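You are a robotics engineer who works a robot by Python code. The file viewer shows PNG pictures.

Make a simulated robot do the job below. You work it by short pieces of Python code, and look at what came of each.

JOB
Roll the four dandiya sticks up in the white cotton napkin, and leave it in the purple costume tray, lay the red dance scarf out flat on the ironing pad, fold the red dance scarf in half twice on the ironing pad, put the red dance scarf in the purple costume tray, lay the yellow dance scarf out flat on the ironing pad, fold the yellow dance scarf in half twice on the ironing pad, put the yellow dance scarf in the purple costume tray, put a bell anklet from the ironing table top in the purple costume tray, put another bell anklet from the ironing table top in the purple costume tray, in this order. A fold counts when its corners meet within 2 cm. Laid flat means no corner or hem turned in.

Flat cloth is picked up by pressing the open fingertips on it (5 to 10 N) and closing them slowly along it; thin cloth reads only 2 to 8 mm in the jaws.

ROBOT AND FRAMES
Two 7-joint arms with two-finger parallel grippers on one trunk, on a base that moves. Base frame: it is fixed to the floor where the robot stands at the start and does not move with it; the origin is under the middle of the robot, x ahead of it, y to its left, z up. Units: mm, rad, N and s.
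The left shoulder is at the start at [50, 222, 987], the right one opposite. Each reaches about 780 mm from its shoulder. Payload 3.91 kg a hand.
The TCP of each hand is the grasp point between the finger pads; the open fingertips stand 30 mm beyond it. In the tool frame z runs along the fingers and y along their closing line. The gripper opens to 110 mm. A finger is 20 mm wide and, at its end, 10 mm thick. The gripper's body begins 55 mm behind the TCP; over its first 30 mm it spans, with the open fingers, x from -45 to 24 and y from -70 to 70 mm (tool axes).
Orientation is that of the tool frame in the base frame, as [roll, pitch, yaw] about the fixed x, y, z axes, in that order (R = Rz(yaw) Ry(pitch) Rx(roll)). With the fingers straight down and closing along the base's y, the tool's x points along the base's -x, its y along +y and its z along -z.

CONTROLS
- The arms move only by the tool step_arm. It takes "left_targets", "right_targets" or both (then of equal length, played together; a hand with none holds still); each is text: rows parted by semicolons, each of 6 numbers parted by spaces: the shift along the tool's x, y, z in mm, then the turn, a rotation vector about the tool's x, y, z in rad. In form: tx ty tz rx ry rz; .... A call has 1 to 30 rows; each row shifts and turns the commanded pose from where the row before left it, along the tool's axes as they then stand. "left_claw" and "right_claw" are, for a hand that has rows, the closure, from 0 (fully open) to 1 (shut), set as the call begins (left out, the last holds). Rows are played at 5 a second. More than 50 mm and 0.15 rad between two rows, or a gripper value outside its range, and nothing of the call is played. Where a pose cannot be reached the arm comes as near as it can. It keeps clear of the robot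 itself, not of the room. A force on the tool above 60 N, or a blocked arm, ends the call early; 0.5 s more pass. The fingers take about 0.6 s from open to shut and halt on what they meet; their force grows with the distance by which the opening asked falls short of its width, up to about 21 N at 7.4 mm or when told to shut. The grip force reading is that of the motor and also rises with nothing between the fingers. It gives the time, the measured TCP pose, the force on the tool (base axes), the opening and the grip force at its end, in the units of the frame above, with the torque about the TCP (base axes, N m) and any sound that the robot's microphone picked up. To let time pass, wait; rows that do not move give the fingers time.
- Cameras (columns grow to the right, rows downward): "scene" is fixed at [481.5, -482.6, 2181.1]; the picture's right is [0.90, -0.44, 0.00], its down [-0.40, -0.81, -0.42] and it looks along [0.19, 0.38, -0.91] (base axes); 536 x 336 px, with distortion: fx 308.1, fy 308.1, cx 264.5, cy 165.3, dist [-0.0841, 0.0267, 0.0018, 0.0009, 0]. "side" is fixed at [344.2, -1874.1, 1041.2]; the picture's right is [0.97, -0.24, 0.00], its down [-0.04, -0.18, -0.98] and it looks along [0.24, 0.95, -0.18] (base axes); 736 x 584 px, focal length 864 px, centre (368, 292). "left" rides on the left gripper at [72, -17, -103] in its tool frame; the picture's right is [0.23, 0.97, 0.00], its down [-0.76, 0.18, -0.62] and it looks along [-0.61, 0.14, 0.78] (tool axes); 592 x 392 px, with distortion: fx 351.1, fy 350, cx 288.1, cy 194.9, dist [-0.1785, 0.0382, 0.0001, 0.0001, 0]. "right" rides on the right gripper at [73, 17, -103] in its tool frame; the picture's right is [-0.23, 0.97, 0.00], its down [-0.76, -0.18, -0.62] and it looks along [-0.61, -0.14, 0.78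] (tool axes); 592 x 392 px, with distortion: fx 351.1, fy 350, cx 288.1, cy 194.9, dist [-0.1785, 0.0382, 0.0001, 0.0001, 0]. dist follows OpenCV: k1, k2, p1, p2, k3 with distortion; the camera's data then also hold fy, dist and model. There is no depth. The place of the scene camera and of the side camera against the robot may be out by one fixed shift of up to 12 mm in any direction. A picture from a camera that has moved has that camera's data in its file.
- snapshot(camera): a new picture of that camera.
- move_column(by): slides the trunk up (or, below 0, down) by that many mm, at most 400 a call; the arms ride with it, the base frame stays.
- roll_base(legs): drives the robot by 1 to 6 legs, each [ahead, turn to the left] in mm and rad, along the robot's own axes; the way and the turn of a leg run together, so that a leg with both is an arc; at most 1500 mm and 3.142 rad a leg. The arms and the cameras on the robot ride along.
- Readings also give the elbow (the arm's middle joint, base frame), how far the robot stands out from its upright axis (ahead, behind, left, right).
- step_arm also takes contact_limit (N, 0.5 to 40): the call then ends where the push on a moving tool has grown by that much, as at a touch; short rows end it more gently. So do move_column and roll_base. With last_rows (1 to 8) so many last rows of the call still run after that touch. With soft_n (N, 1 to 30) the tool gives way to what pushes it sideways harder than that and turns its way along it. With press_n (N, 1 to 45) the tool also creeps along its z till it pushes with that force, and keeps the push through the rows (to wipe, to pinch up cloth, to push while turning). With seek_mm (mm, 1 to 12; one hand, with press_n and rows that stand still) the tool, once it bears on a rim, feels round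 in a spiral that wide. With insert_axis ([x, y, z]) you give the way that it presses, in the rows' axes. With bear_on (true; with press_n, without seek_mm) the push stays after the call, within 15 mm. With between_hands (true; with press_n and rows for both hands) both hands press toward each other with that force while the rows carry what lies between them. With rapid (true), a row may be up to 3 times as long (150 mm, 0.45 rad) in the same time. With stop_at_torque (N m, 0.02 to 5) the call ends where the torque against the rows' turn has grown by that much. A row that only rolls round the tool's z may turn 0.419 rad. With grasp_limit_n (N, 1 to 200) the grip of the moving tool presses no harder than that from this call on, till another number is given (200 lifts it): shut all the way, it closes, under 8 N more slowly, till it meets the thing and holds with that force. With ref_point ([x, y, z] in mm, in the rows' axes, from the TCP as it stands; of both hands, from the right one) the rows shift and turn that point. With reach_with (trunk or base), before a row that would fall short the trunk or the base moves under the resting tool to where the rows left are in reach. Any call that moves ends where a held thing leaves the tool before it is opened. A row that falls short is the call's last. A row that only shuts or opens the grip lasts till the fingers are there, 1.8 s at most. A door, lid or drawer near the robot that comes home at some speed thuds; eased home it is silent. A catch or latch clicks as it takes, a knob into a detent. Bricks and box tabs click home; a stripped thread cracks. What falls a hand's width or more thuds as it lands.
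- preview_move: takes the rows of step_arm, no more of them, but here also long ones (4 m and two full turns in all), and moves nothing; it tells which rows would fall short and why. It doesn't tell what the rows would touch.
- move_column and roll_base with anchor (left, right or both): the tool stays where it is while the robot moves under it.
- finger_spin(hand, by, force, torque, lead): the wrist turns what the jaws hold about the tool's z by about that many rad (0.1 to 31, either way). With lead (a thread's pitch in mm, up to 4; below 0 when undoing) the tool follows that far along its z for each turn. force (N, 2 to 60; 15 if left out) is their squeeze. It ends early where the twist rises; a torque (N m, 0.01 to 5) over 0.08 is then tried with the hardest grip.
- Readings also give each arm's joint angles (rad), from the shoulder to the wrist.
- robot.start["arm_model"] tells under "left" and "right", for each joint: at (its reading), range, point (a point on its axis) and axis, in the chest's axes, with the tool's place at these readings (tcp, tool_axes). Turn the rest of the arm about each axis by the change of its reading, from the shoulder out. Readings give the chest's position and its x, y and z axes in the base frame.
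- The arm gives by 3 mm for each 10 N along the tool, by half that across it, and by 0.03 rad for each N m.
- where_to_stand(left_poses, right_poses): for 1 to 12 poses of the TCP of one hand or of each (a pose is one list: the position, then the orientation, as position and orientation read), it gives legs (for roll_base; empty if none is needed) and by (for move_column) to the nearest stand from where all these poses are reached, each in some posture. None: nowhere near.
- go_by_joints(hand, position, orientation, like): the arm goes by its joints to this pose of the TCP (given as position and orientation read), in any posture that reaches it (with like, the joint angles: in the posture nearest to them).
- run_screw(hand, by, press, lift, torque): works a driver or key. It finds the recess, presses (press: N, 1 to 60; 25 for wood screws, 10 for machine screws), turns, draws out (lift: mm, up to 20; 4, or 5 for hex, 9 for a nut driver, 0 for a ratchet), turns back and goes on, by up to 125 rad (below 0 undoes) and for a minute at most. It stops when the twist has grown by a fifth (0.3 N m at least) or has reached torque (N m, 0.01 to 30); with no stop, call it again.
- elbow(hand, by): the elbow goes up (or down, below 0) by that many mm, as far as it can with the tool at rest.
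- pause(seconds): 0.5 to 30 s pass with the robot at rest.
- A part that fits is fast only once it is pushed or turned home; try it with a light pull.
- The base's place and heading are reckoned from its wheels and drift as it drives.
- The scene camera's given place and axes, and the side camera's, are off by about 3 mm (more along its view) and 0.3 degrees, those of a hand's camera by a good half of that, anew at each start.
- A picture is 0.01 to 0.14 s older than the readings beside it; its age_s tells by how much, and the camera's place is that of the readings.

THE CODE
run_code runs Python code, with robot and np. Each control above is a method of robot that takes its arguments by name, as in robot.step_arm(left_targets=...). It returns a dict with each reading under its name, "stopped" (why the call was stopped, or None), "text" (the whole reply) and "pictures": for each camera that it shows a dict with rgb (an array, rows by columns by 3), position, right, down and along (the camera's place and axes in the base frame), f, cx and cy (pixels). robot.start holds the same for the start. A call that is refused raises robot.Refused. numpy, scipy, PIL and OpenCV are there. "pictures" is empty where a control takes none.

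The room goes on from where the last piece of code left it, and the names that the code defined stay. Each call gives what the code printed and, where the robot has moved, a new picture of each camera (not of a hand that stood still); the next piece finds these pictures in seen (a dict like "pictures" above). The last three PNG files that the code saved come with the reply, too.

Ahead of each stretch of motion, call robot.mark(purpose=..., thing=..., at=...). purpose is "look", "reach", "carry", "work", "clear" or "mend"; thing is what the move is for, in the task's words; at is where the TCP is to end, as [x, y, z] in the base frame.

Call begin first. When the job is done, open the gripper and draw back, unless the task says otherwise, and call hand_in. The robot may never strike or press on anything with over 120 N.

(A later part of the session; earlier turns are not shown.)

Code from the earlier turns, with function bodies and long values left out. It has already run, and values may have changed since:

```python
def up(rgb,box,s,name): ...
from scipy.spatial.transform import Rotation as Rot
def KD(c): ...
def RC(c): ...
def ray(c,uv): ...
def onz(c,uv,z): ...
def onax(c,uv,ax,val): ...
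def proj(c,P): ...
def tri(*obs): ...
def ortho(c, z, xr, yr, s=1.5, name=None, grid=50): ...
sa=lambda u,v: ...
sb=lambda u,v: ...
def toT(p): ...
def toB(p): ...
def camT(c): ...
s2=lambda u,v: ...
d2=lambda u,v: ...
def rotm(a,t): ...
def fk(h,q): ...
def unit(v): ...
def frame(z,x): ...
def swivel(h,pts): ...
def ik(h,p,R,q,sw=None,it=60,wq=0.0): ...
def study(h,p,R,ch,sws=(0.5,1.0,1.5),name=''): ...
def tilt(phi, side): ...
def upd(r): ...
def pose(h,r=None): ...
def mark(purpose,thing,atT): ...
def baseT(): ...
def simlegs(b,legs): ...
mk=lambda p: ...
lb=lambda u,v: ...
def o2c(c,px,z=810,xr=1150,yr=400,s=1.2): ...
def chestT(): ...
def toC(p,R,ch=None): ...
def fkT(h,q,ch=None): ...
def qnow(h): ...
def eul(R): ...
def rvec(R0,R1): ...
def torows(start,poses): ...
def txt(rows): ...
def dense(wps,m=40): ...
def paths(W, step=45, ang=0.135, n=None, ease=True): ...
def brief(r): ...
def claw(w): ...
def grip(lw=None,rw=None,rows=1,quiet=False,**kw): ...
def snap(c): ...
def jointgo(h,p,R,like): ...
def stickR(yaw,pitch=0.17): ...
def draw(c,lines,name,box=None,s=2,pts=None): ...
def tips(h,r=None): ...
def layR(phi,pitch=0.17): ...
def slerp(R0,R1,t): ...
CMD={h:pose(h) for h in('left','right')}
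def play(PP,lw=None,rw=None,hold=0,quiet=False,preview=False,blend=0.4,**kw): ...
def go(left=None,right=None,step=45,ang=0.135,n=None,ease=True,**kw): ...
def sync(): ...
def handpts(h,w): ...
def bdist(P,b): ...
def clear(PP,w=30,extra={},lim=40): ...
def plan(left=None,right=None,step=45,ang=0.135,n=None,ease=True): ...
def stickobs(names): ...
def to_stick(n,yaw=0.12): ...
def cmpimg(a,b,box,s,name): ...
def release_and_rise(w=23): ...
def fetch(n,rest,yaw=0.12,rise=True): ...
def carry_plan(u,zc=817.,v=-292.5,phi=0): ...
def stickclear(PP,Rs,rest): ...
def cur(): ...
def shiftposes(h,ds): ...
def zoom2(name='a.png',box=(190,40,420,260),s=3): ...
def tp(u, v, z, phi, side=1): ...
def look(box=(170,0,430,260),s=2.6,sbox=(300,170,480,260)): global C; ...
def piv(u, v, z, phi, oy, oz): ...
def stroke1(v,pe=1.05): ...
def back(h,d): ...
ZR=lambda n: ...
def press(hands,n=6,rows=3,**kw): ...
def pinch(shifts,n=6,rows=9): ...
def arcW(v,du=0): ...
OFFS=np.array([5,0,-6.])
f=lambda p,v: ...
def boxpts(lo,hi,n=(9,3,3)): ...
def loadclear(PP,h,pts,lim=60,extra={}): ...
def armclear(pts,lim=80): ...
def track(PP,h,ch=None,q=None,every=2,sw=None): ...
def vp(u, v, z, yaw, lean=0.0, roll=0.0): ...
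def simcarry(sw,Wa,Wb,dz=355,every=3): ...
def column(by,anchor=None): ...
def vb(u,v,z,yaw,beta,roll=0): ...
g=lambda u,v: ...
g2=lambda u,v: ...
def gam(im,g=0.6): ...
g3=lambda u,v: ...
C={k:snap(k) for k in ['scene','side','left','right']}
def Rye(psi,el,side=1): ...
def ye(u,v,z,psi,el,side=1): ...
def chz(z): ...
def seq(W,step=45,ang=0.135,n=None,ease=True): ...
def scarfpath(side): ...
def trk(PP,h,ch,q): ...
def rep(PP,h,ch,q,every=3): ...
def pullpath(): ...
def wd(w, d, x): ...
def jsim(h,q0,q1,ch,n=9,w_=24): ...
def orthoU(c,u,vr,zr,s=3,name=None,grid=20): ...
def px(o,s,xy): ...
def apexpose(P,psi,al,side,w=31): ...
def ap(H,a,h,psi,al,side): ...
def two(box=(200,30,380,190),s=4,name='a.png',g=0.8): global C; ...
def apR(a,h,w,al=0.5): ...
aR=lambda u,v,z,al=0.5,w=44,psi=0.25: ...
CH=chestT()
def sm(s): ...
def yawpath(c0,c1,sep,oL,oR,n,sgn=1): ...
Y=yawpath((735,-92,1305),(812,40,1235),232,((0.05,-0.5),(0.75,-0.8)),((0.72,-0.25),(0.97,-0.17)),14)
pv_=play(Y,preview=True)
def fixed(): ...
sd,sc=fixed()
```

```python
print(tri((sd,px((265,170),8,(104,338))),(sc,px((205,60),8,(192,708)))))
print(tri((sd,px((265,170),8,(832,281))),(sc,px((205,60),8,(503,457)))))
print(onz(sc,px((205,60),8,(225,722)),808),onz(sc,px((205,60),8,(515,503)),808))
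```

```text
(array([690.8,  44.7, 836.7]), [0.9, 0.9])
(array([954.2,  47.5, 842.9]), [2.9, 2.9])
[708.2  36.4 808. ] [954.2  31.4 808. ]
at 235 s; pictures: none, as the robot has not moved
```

```python
pts_=[(22,1210),(-8,1190),(-48,1157),(-210,995),(-330,872),(-382,819)]
oL=[(0.8,-0.83),(0.85,-0.87),(0.95,-0.93),(1.3,-1.27),(1.5,-1.45),(1.55,-1.5)]
oR=[(0.98,-0.22),(1.0,-0.28),(1.03,-0.35),(1.2,-0.75),(1.35,-1.05),(1.42,-1.15)]
WL=[ye(696,v,z,*o) for (v,z),o in zip(pts_,oL)]
WR=[ye(930,v+dv,z+dz_,*o,-1) for (v,z),o,dv,dz_ in zip(pts_,oR,(0,0,2,5,7,8),(-4,-6,-5,-3,0,1))]
Ly=plan(left=WL,right=WR,step=30)
rep(Ly,'right',CH,qnow('right'),5);rep(Ly,'left',CH,qnow('left'),5);clear(Ly,2)
pv_=play(Ly,preview=True)
if 'every row' in pv_['text']:
    mark('carry','red dance scarf',Ly['left'][-1][0])
    r=play(Ly)
    two((170,20,430,220),2.7)
    sd,sc=fixed();ortho(sc,809,(580,1060),(-560,100),1.5,'b.png')
```

```text
r 0 [ 929.   29. 1218.] [1.83, -0.28, -1.37, 0.79, 1.43, -0.48, -1.35] e0 el [ 660. -384. 1184.] wr [ 808. -149. 1262.] {}
r 5 [ 930.  -77. 1120.] [1.69, 0.08, -1.39, 1.17, 1.58, -0.65, -1.55] e0 el [ 682. -490. 1147.] wr [ 832. -252. 1212.] {}
r 10 [ 930. -181. 1015.] [1.56, 0.29, -1.39, 1.24, 1.76, -0.89, -1.9] e0 el [ 676. -552. 1110.] wr [ 864. -338. 1156.] {}
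r 15 [ 930. -284.  911.] [1.47, 0.4, -1.45, 1.15, 1.81, -1.1, -2.24] e0 el [ 665. -581. 1083.] wr [ 895. -407. 1090.] {}
r 20 [ 930. -374.  820.] [1.38, 0.42, -1.52, 0.96, 1.79, -1.2, -2.55] e0 el [ 659. -588. 1058.] wr [ 916. -463. 1021.] {'ironh': 22}
l 0 [ 696.   30. 1220.] [2.8, 0.86, -1.9, 2.06, 1.78, -2.0, 0.15] e0 el [ 478.  179. 1303.] wr [ 589.  -76. 1381.] {}
l 5 [ 696.  -80. 1125.] [2.6, 0.52, -1.93, 2.04, 2.02, -1.82, 0.74] e0 el [ 545.   93. 1335.] wr [ 632. -181. 1309.] {}
l 10 [ 696. -186. 1018.] [2.35, 0.23, -1.96, 1.91, 2.11, -1.53, 1.12] e0 el [ 612.   12. 1311.] wr [ 671. -257. 1225.] {}
l 15 [ 696. -291.  912.] [2.11, -0.05, -2.03, 1.7, 2.07, -1.27, 1.39] e0 el [ 656.  -71. 1253.] wr [ 690. -329. 1129.] {}
l 20 [ 696. -382.  819.] [1.86, -0.31, -2.11, 1.39, 2.01, -1.11, 1.5] e0 el [ 665. -147. 1178.] wr [ 696. -397. 1038.] {}
left 21 rows, near: {'table': (11, 20)}
right 21 rows, near: {'table': (10, 20)}
hands apart 117.0
21 rows: every row is in reach
t=239.4 stop=None
 l p[ 696.3 -385.4  849.3] z[0.0, 0.07, -1.0] x[-1.0, 0.02, 0.0] F[ 0.6 -0.2  0.1] w1.8 g20.4 q[1.78, -0.27, -2.04, 1.38, 1.9, -1.18, 1.53] el[ 671.6 -137.4 1160. ]
 r p[ 927.3 -386.1  847.2] z[0.06, 0.4, -0.91] x[0.99, -0.15, -0.0] F[-1.5 -0.6  0.2] w2.0 g2.8 q[1.38, 0.42, -1.52, 0.97, 1.79, -1.2, -2.55] el[ 659.  -588.4 1058. ]
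 chest z 1109 left joints allow a turn about the tool's z of: [4.538, -1.571] | right joints allow a turn about the tool's z of: [5.76, -0.349]
at 239 s; pictures: scene, right, left, side, a.png, b.png
```

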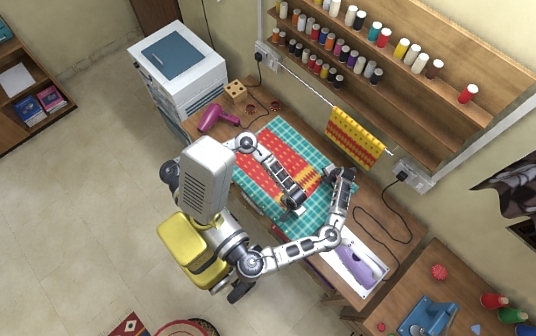

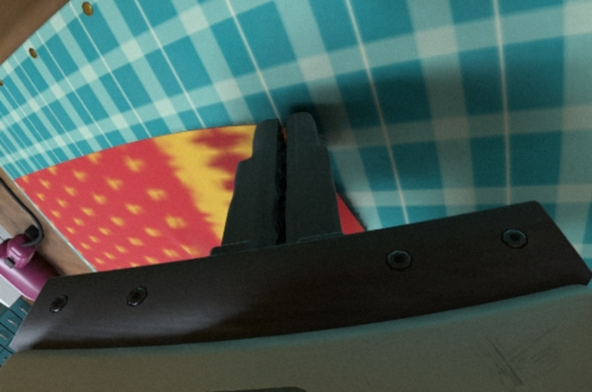

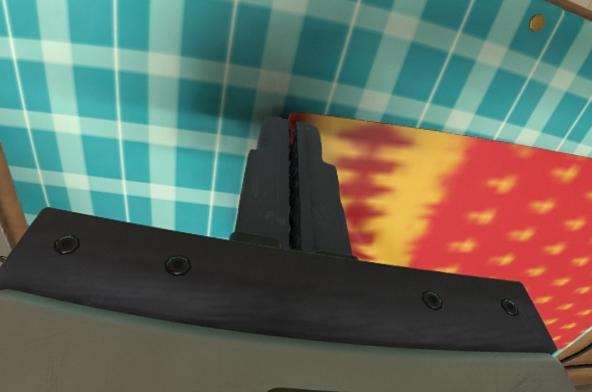

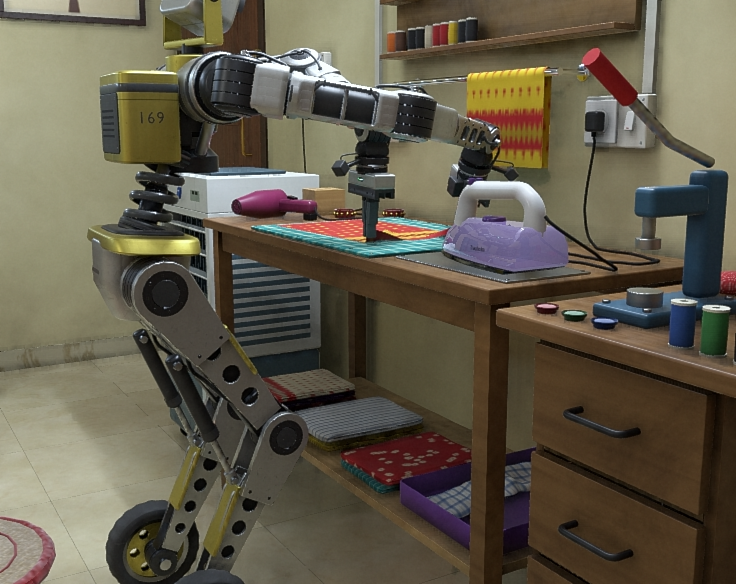

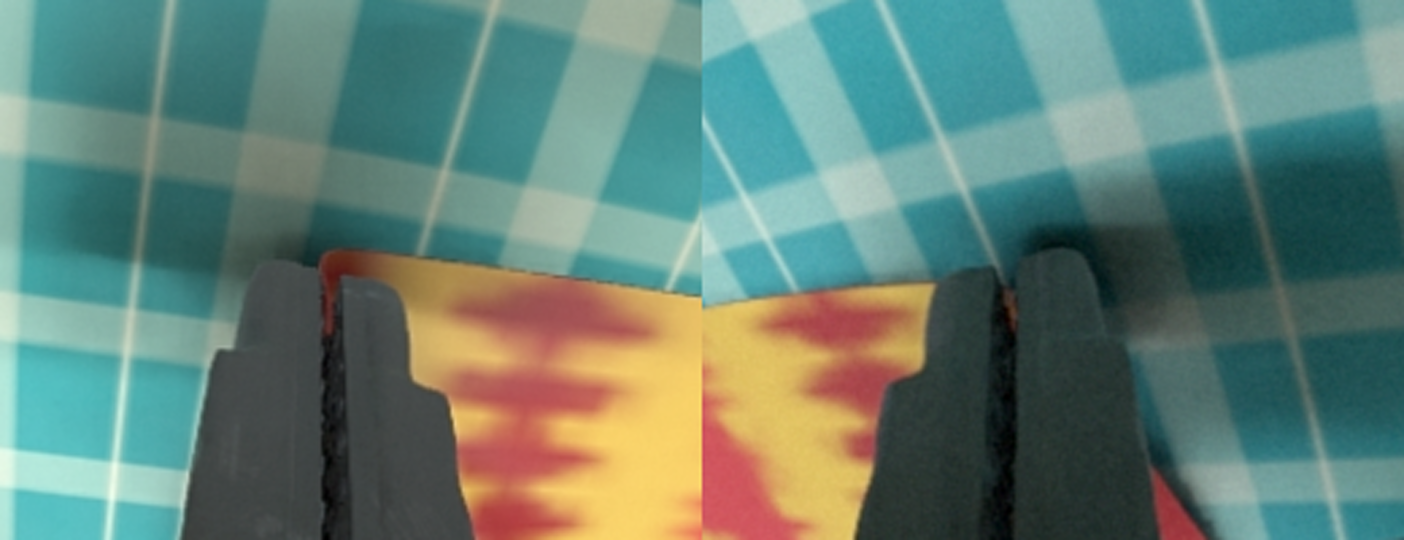

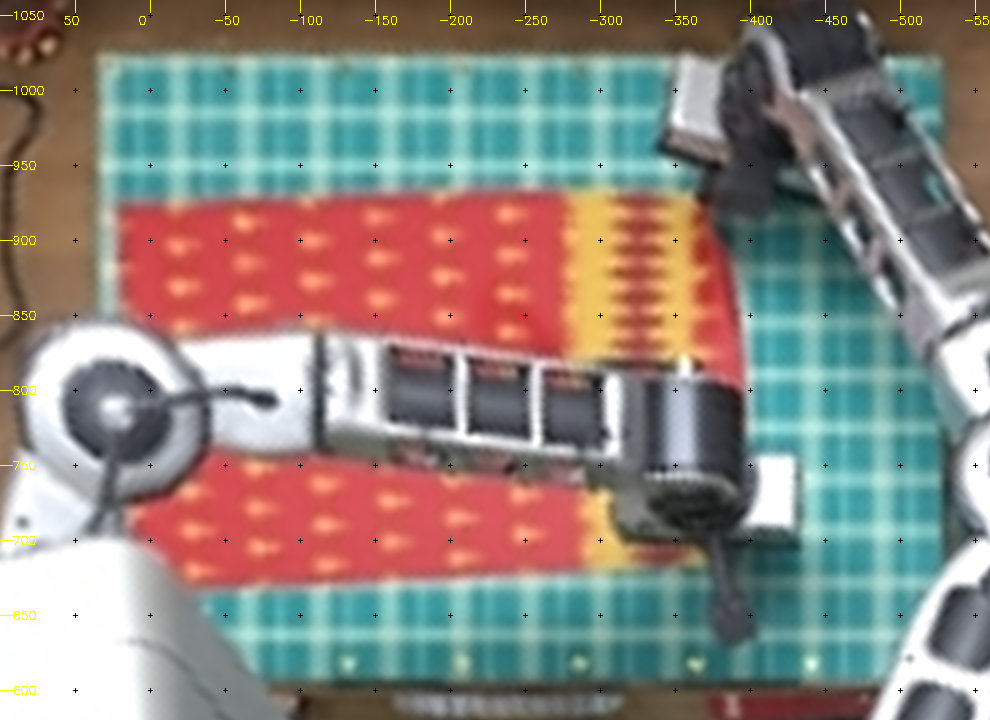

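```python
mark('clear','red dance scarf',(696,-395,852))
r=go(left=[ye(696,-392,821,1.55,-1.52)],right=[ye(930,-376,829,1.42,-1.2,-1)],n=2,lw=40,rw=40)
two((170,20,430,220),2.7);up(C['side']['rgb'],(340,200,470,260),9,'b.png')
```

```text
t=240.2 stop=None
 l p[ 696.4 -394.5  852. ] z[0.0, 0.05, -1.0] x[-1.0, 0.02, -0.0] F[-0.1  1.  -0.1] w39.8 g0.2 q[1.78, -0.28, -2.02, 1.36, 1.9, -1.18, 1.53] el[ 670.8 -140.3 1159. ]
 r p[ 928.  -386.8  857.2] z[0.06, 0.36, -0.93] x[0.99, -0.15, 0.0] F[-1.6  0.4 -0.7] w40.0 g0.0 q[1.41, 0.41, -1.54, 0.97, 1.77, -1.23, -2.52] el[ 662.1 -585.1 1066. ]
 chest z 1109 left joints allow a turn about the tool's z of: [4.538, -1.571] | right joints allow a turn about the tool's z of: [5.585, -0.349]
at 240 s; pictures: scene, right, left, side, a.png, b.png
```

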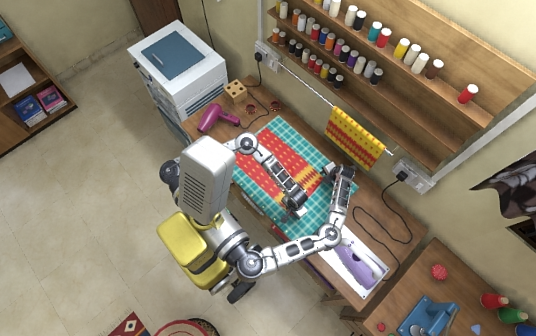

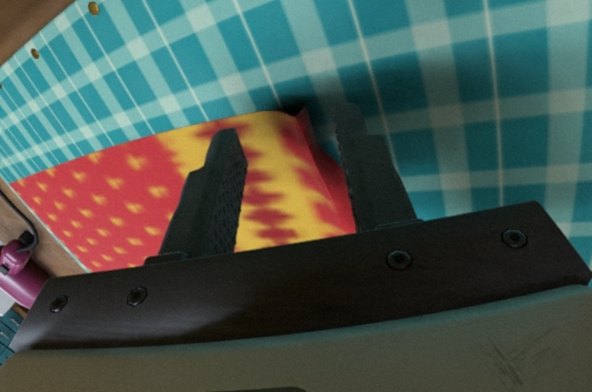

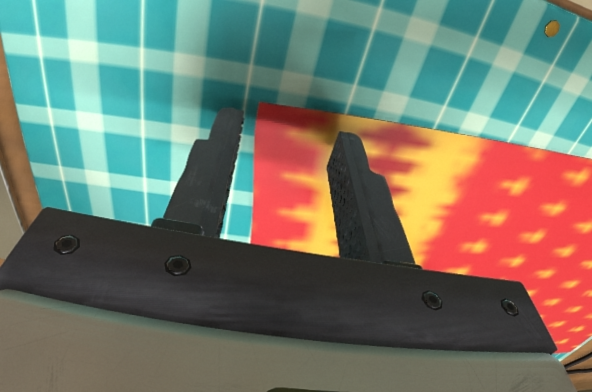

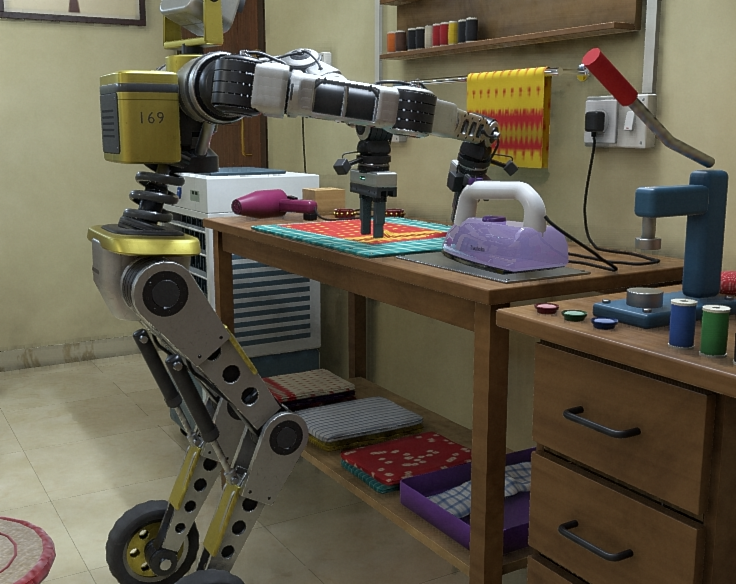

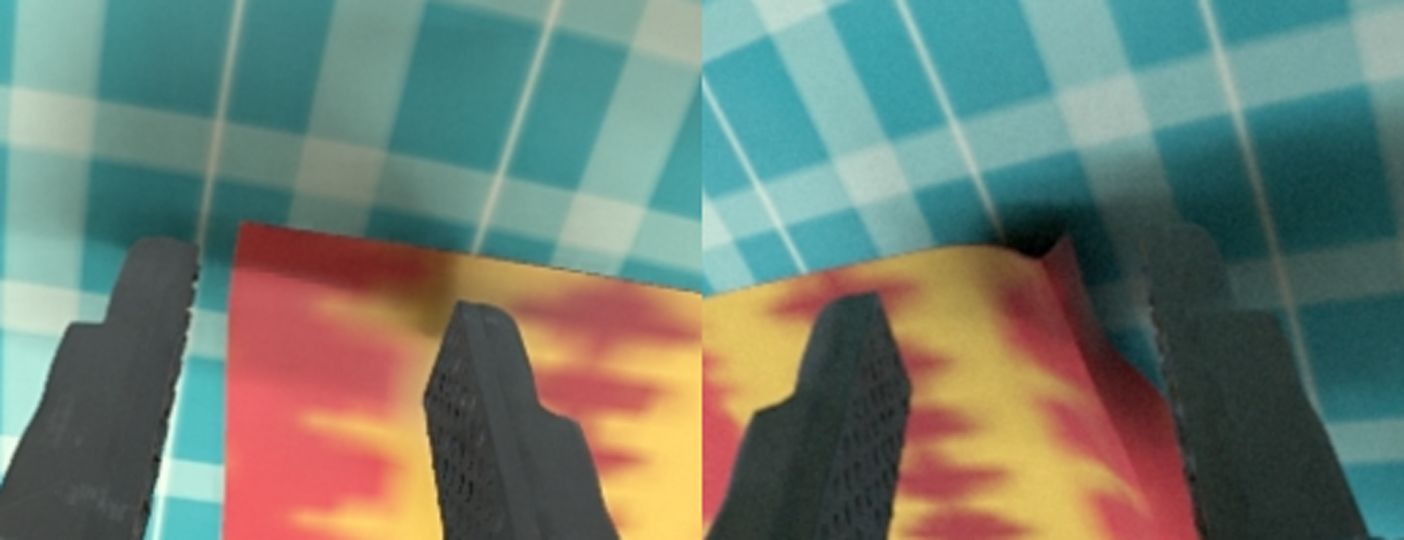

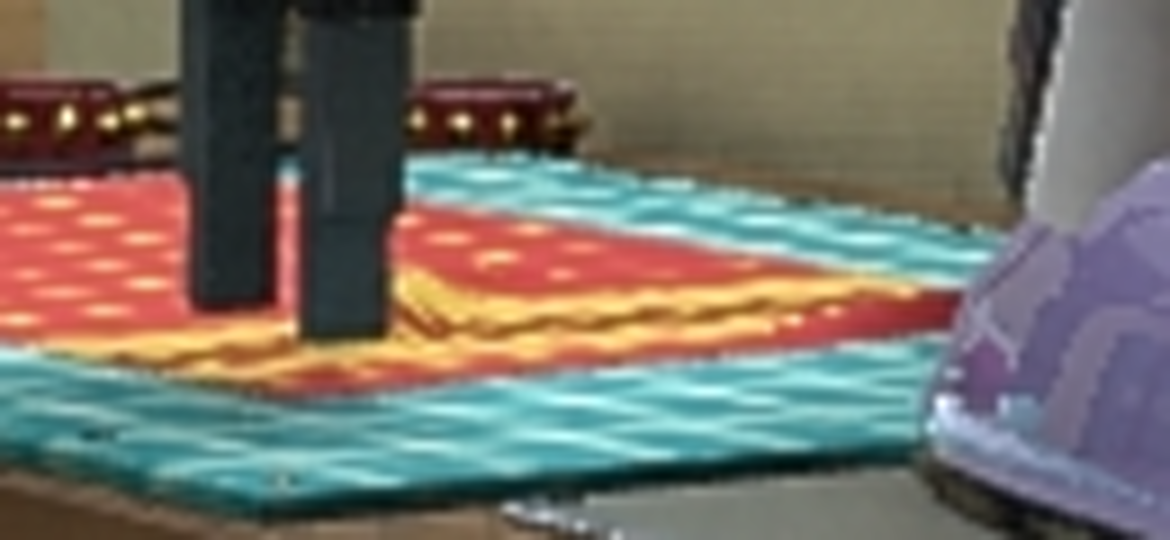

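```python
c=C['right']
pp=lambda x,y:px((170,20),2.7,(x-702,y))
print('corner on pad',onz(c,pp(1068,236),811),'edge flat',onz(c,pp(800,274),811),onz(c,pp(720,292),811),onz(c,pp(900,252),811))
for xy in((900,252),(950,245),(1000,247),(1040,260),(1055,250),(1068,236)): print(onax(c,pp(*xy),0,936).round(1))
print('hem',[onz(c,pp(*xy),811).round() for xy in((1080,280),(1100,330),(1150,385),(1175,420))])
print(np.array(tips('right')).round(1),c['position'])
up(gam(c['rgb'],0.6),(230,80,380,240),6,'a.png')
sd,sc=fixed();ortho(sc,809,(640,980),(-450,-150),3,'b.png')
up(gam(C['left']['rgb'],0.9),(240,80,592,360),3,'c.png')
```

```text
corner on pad [ 933.8 -379.2  811. ] edge flat [ 937.7 -320.   811. ] [ 938.  -296.6  811. ] [ 937.5 -345.3  811. ]
[ 936.  -342.5  807.3]
[ 936.  -355.1  809.3]
[ 936.  -368.4  815.1]
[ 936.  -379.6  823.6]
[ 936.  -381.3  820.8]
[ 936.  -382.   816.2]
hem [array([ 925., -378.,  811.]), array([ 915., -378.,  811.]), array([ 902., -384.,  811.]), array([ 893., -387.,  811.])]
[[ 922.7 -356.   836.6]
 [ 917.  -392.8  821.9]
 [ 942.4 -359.1  836.6]
 [ 936.7 -395.9  822. ]] [ 991.  -450.6  947.6]
at 240 s; pictures: a.png, b.png, c.png
```

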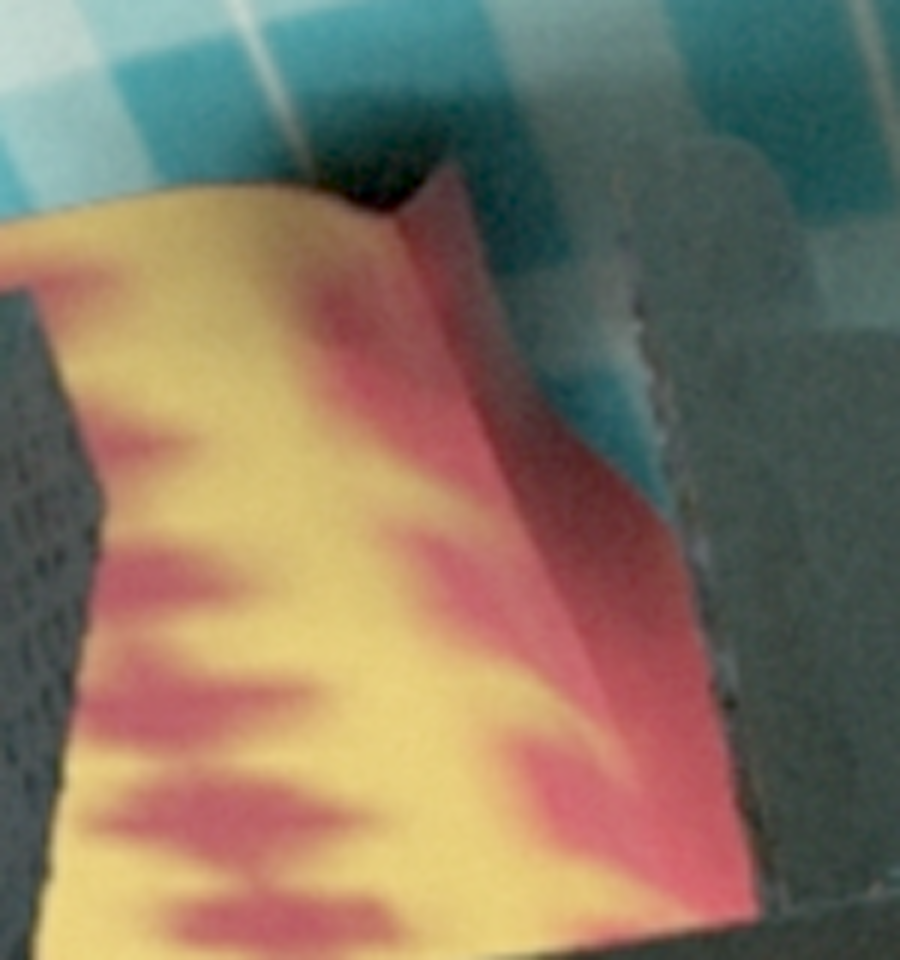

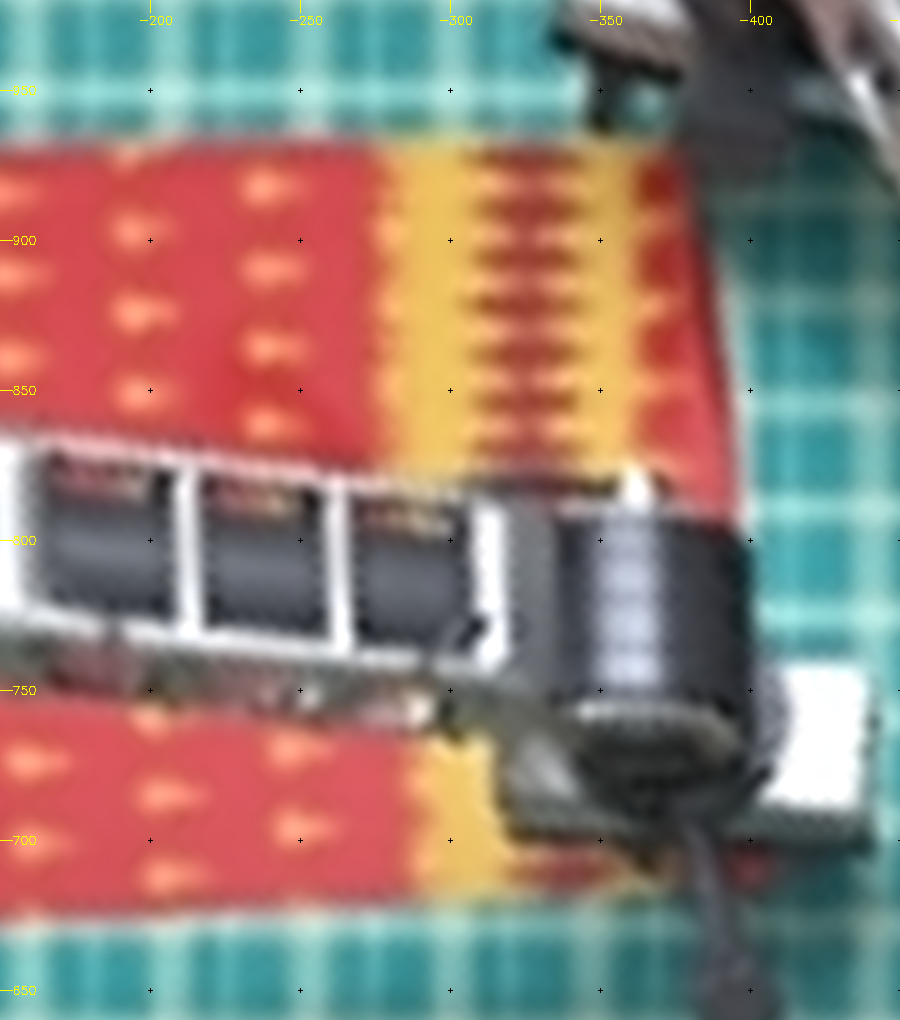

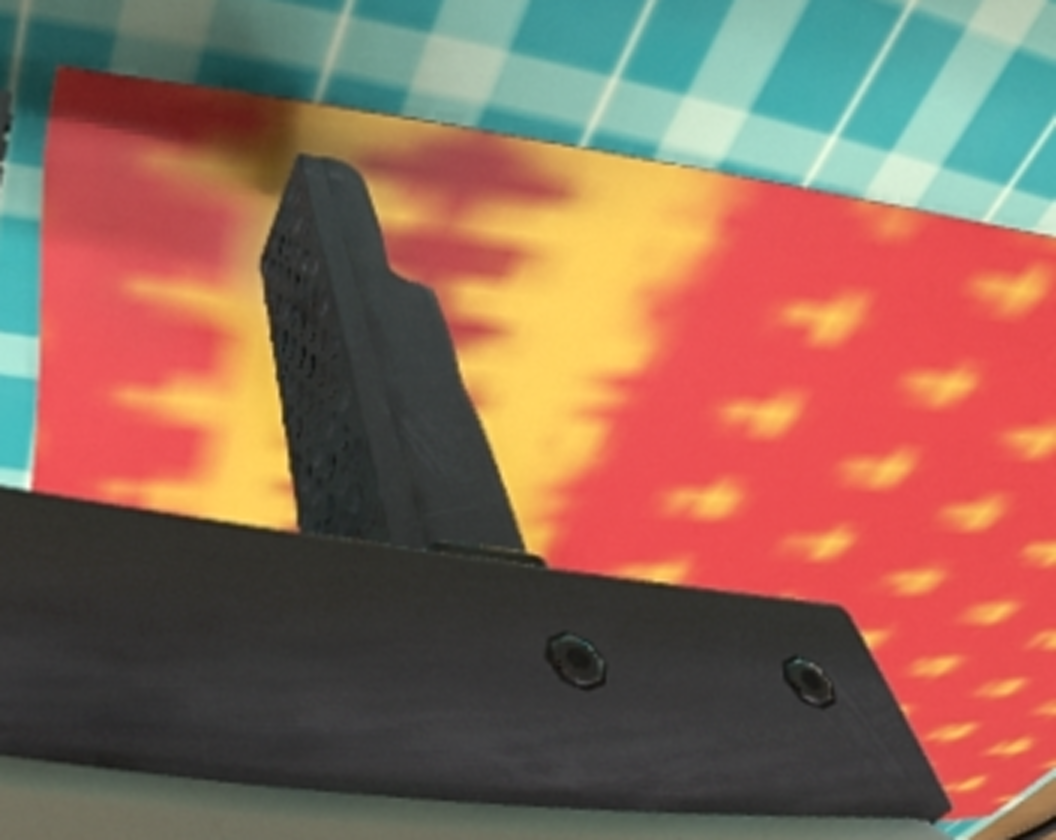

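```python
def vy(u,v,z,psi,side,lean=0.0,roll=0.0):  # tool down, closing along psi; lean>0 fingers toward +u, roll>0 toward +v
    R=Rot.from_euler('x',roll).as_matrix()@Rot.from_euler('y',-lean).as_matrix()@Rye(psi,-np.pi/2,side)
    return (np.array([u,v,z],float)-R[:,2]*30,R)
mark('mend','red dance scarf',(925,-384,860))
PP=plan(left=[ye(694,-380,860,1.5,-1.5),ye(690,-290,915,1.45,-1.45)],right=[vy(927,-383,850,1.45,-1,0.04,0.2),vy(927,-385,838,1.5,-1,0.07,0.05)],step=30)
clear(PP,40,{'yellow':((1033,-512,956),(1056,-250,1160))});rep(PP,'right',chestT(),qnow('right'),9)
r=play(PP,quiet=True)
r=grip(rw=0,quiet=True)
two((170,20,430,220),2.7)
c=C['left'];ortho(c,811,(640,980),(-450,-100),2.5,'b.png');up(C['side']['rgb'],(300,200,470,260),7,'c.png')
```

```text
left 6 rows, near: {'table': (30, 0)}
right 6 rows, near: {'table': (25, 0), 'yellow': (11, 0)}
hands apart 137.0
r 0 [ 929. -379.  839.] [1.46, 0.39, -1.57, 0.98, 1.74, -1.28, -2.48] e0 el [ 665. -579. 1077.] wr [ 918. -442. 1049.] {'ironh': 46}
r 5 [ 927. -385.  838.] [1.53, 0.31, -1.69, 0.99, 1.6, -1.35, -2.41] e0 el [ 674. -556. 1094.] wr [ 912. -396. 1057.] {}
at 242 s; pictures: scene, right, left, side, a.png, b.png, c.png
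```

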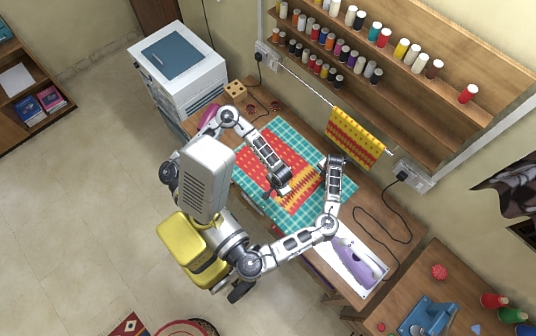

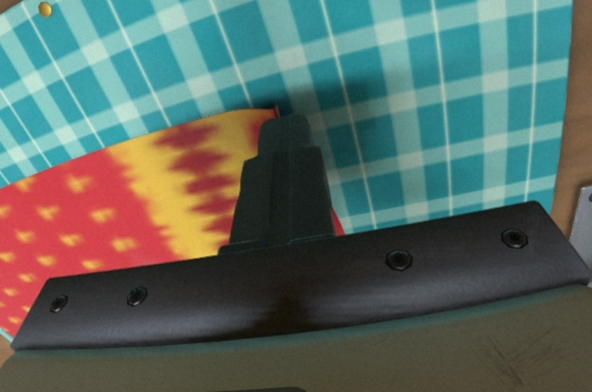

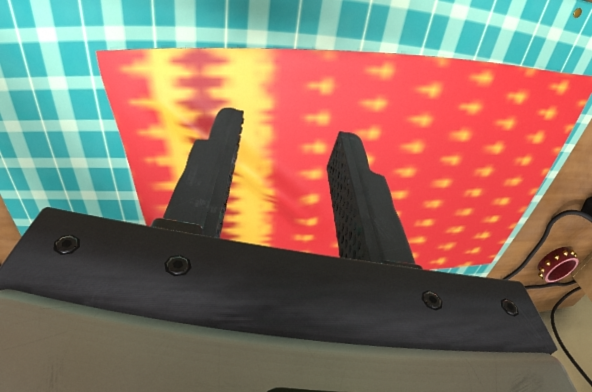

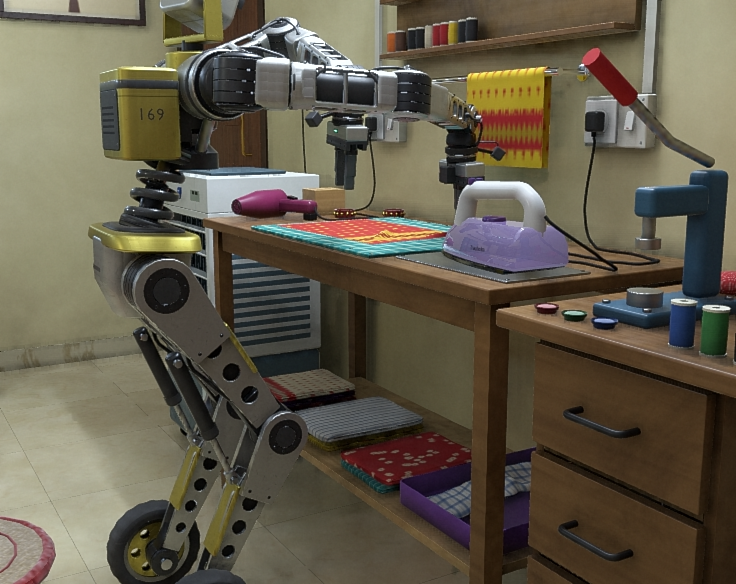

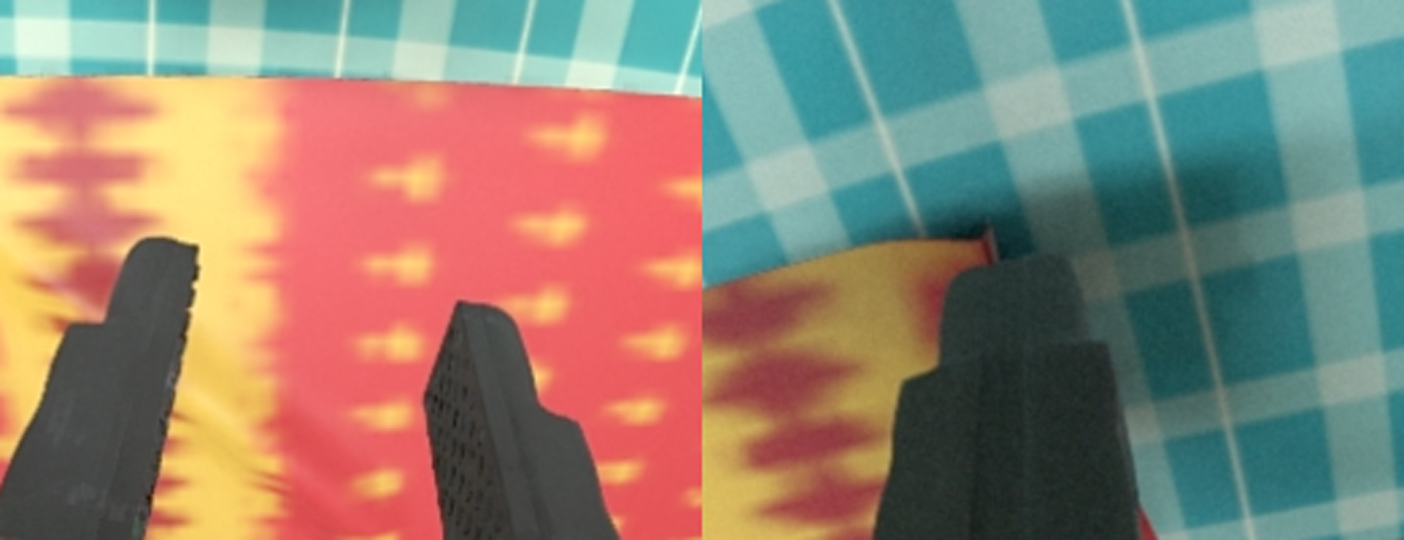

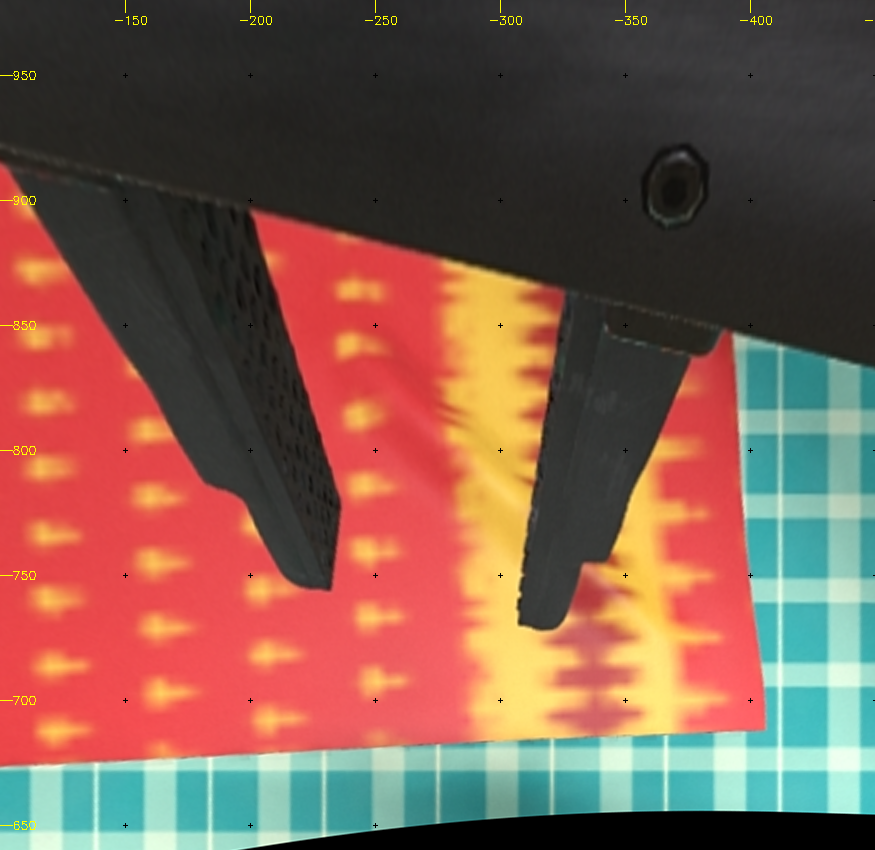

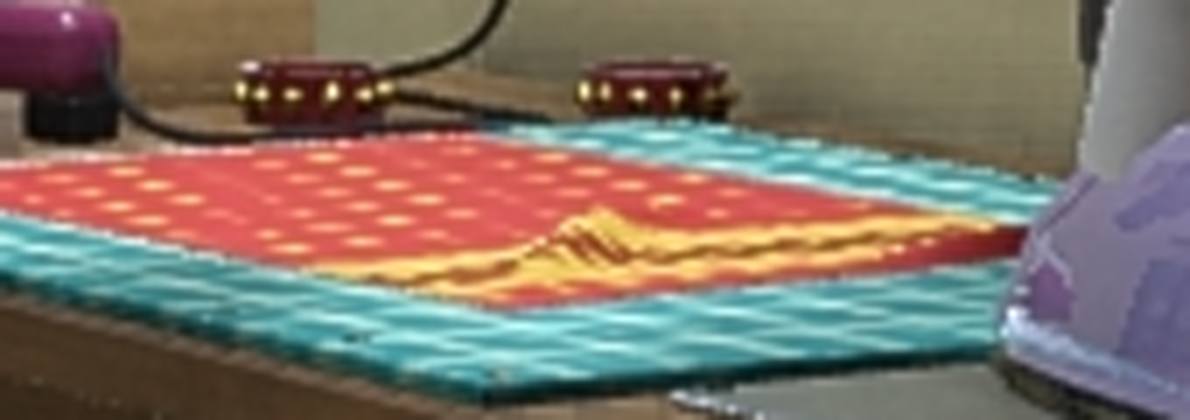

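```python
vr=lambda u,v,z:vy(u,v,z,1.52,-1,0.06,0.0)
r=go(right=[vr(927,-385,828),vr(927,-378,823),vr(927,-371,817),vr(927,-368,812.5)],step=7,quiet=True)
two((170,20,430,220),2.7,'c.png')
r=press(['right'],4,rows=2);brief(r)
r=play({'right':shiftposes('right',[np.array([5,-27,0])*(i+1)/5 for i in range(5)])},press_n=4)
p,R=CMD['right']
r=go(right=[(p+[0,-1,25],R)],n=2)
two((170,20,430,220),2.7);up(C['side']['rgb'],(300,200,470,260),7,'b.png')
```

```text
t=244.8 stop=None
 l p[ 689.8 -294.1  945. ] z[0.02, 0.12, -0.99] x[-0.99, 0.12, -0.0] F[-0.  -1.6 -0.3] w39.8 g0.1 q[2.0, 0.04, -1.93, 1.75, 1.95, -1.31, 1.46] el[ 670.2  -47.3 1234. ]
 r p[ 924.8 -367.9  840.8] z[0.06, 0.0, -1.0] x[1.0, -0.05, 0.06] F[-1.   0.9  2.3] w0.0 g16.0 q[1.47, 0.21, -1.7, 0.9, 1.55, -1.34, -2.41] el[ 679.1 -527.6 1082. ]
 chest z 1115 right joints allow a turn about the tool's z of: [5.411, -0.524]
t=246.3 stop=None
 l p[ 689.7 -294.   944.9] z[0.02, 0.12, -0.99] x[-0.99, 0.12, -0.0] F[-0.1 -1.6 -0.2] w39.8 g0.0 q[2.0, 0.04, -1.93, 1.75, 1.95, -1.31, 1.46] el[ 670.2  -47.3 1234. ]
 r p[ 930.  -393.3  840.7] z[0.06, 0.0, -1.0] x[1.0, -0.05, 0.06] F[-2.   2.9  3.6] w0.0 g16.1 q[1.46, 0.26, -1.68, 0.89, 1.54, -1.34, -2.47] el[ 676.1 -541.3 1081. ]
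 chest z 1115 right joints allow a turn about the tool's z of: [5.411, -0.524]
t=247.1 stop=None
 l p[ 689.9 -294.3  944.8] z[0.02, 0.12, -0.99] x[-0.99, 0.12, -0.0] F[-0.5 -1.3 -0.5] w39.8 g0.1 q[2.0, 0.04, -1.93, 1.75, 1.95, -1.31, 1.46] el[ 670.2  -47.3 1234. ]
 r p[ 929.5 -395.9  863.7] z[0.06, 0.0, -1.0] x[1.0, -0.05, 0.06] F[-1.1  0.3 -0.7] w0.0 g15.8 q[1.5, 0.28, -1.67, 0.93, 1.55, -1.39, -2.45] el[ 675.3 -547.4 1092. ]
 chest z 1115 right joints allow a turn about the tool's z of: [5.411, -0.524]
at 247 s; pictures: scene, right, side, c.png, a.png, b.png
```

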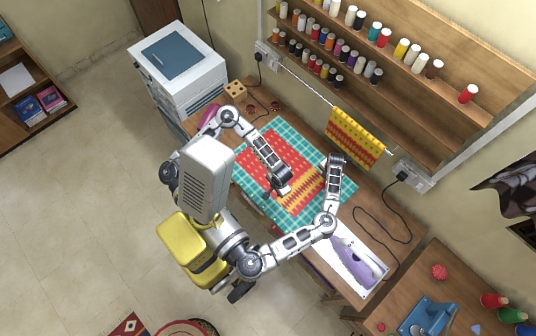

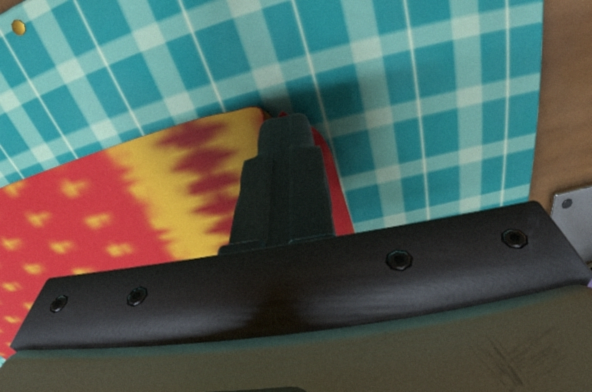

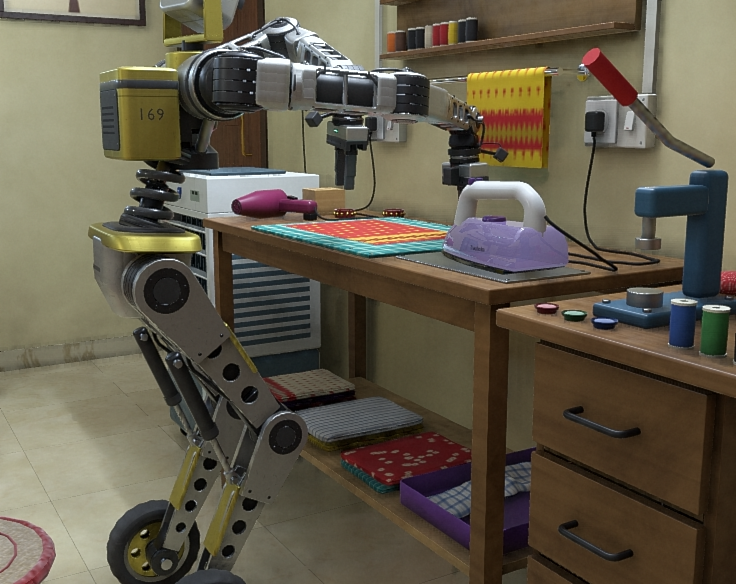

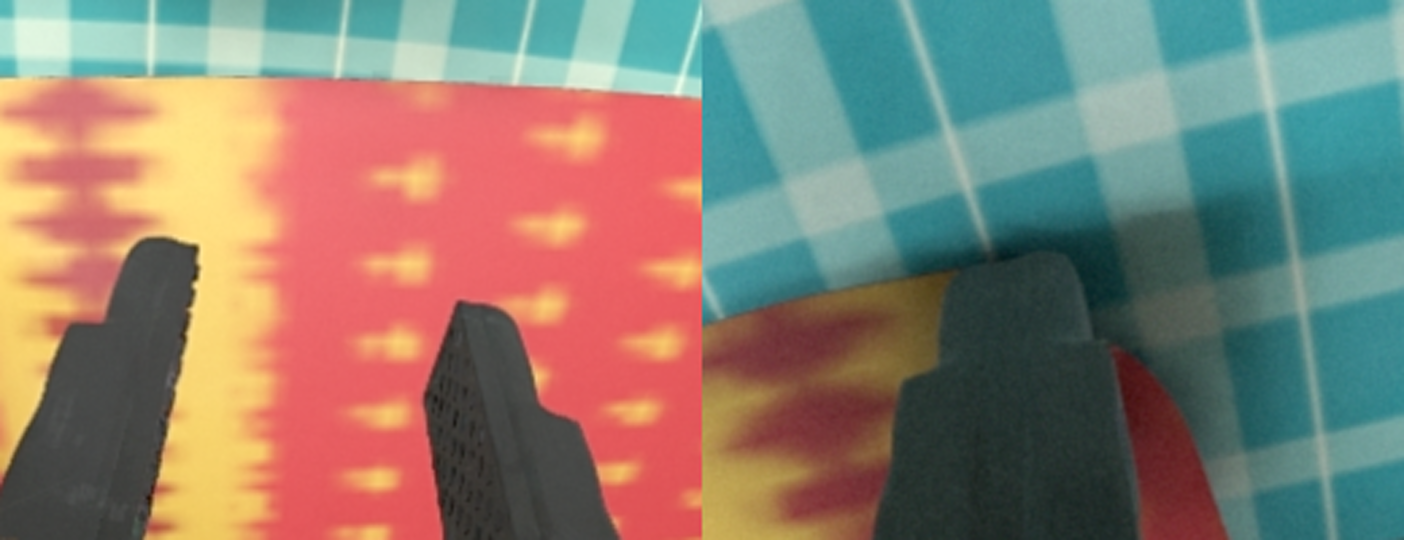

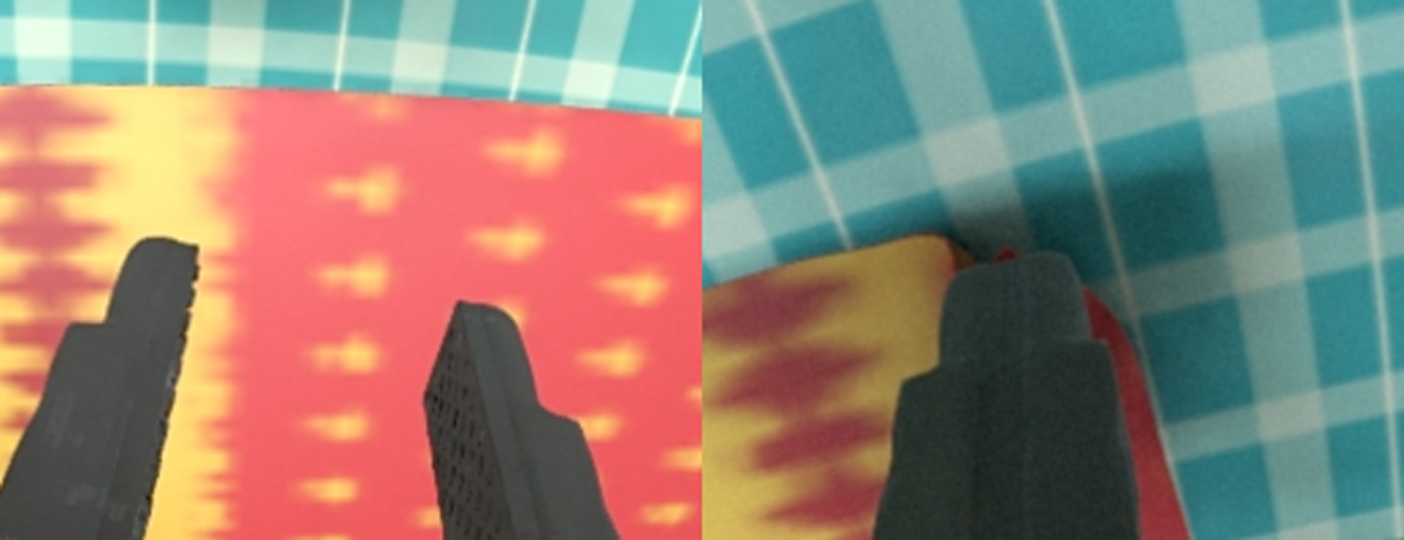

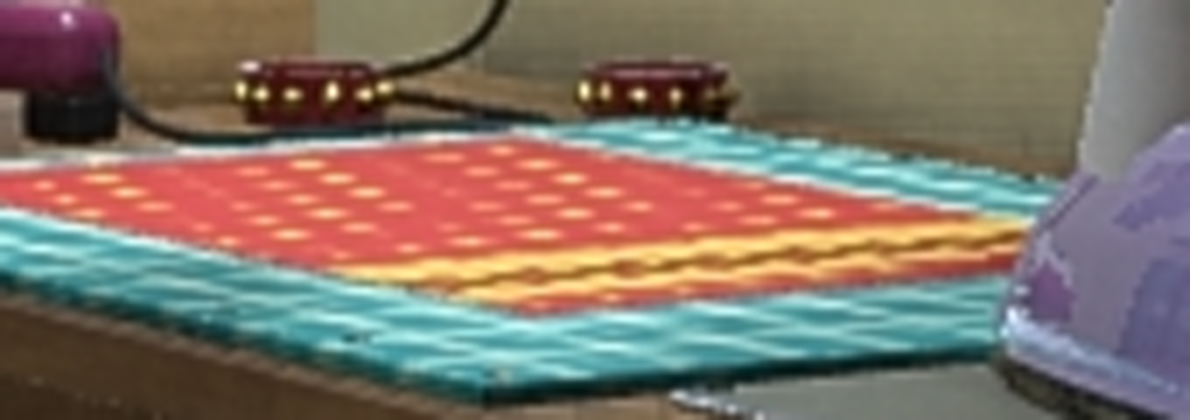

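```python
r=grip(rw=50,quiet=True)
c=snap('right');C['right']=c
up(gam(c['rgb'],0.6),(210,70,370,230),6,'a.png');print(c['position'],np.array(tips('right')).round(1))
ortho(c,811,(860,970),(-450,-330),7,'b.png',grid=10)
```

```text
[ 995.4 -415.9  971.6] [[ 923.5 -369.6  833.5]
 [ 920.8 -419.7  833.3]
 [ 943.4 -370.7  834.6]
 [ 940.7 -420.8  834.5]]
at 248 s; pictures: scene, right, side, a.png, b.png
```

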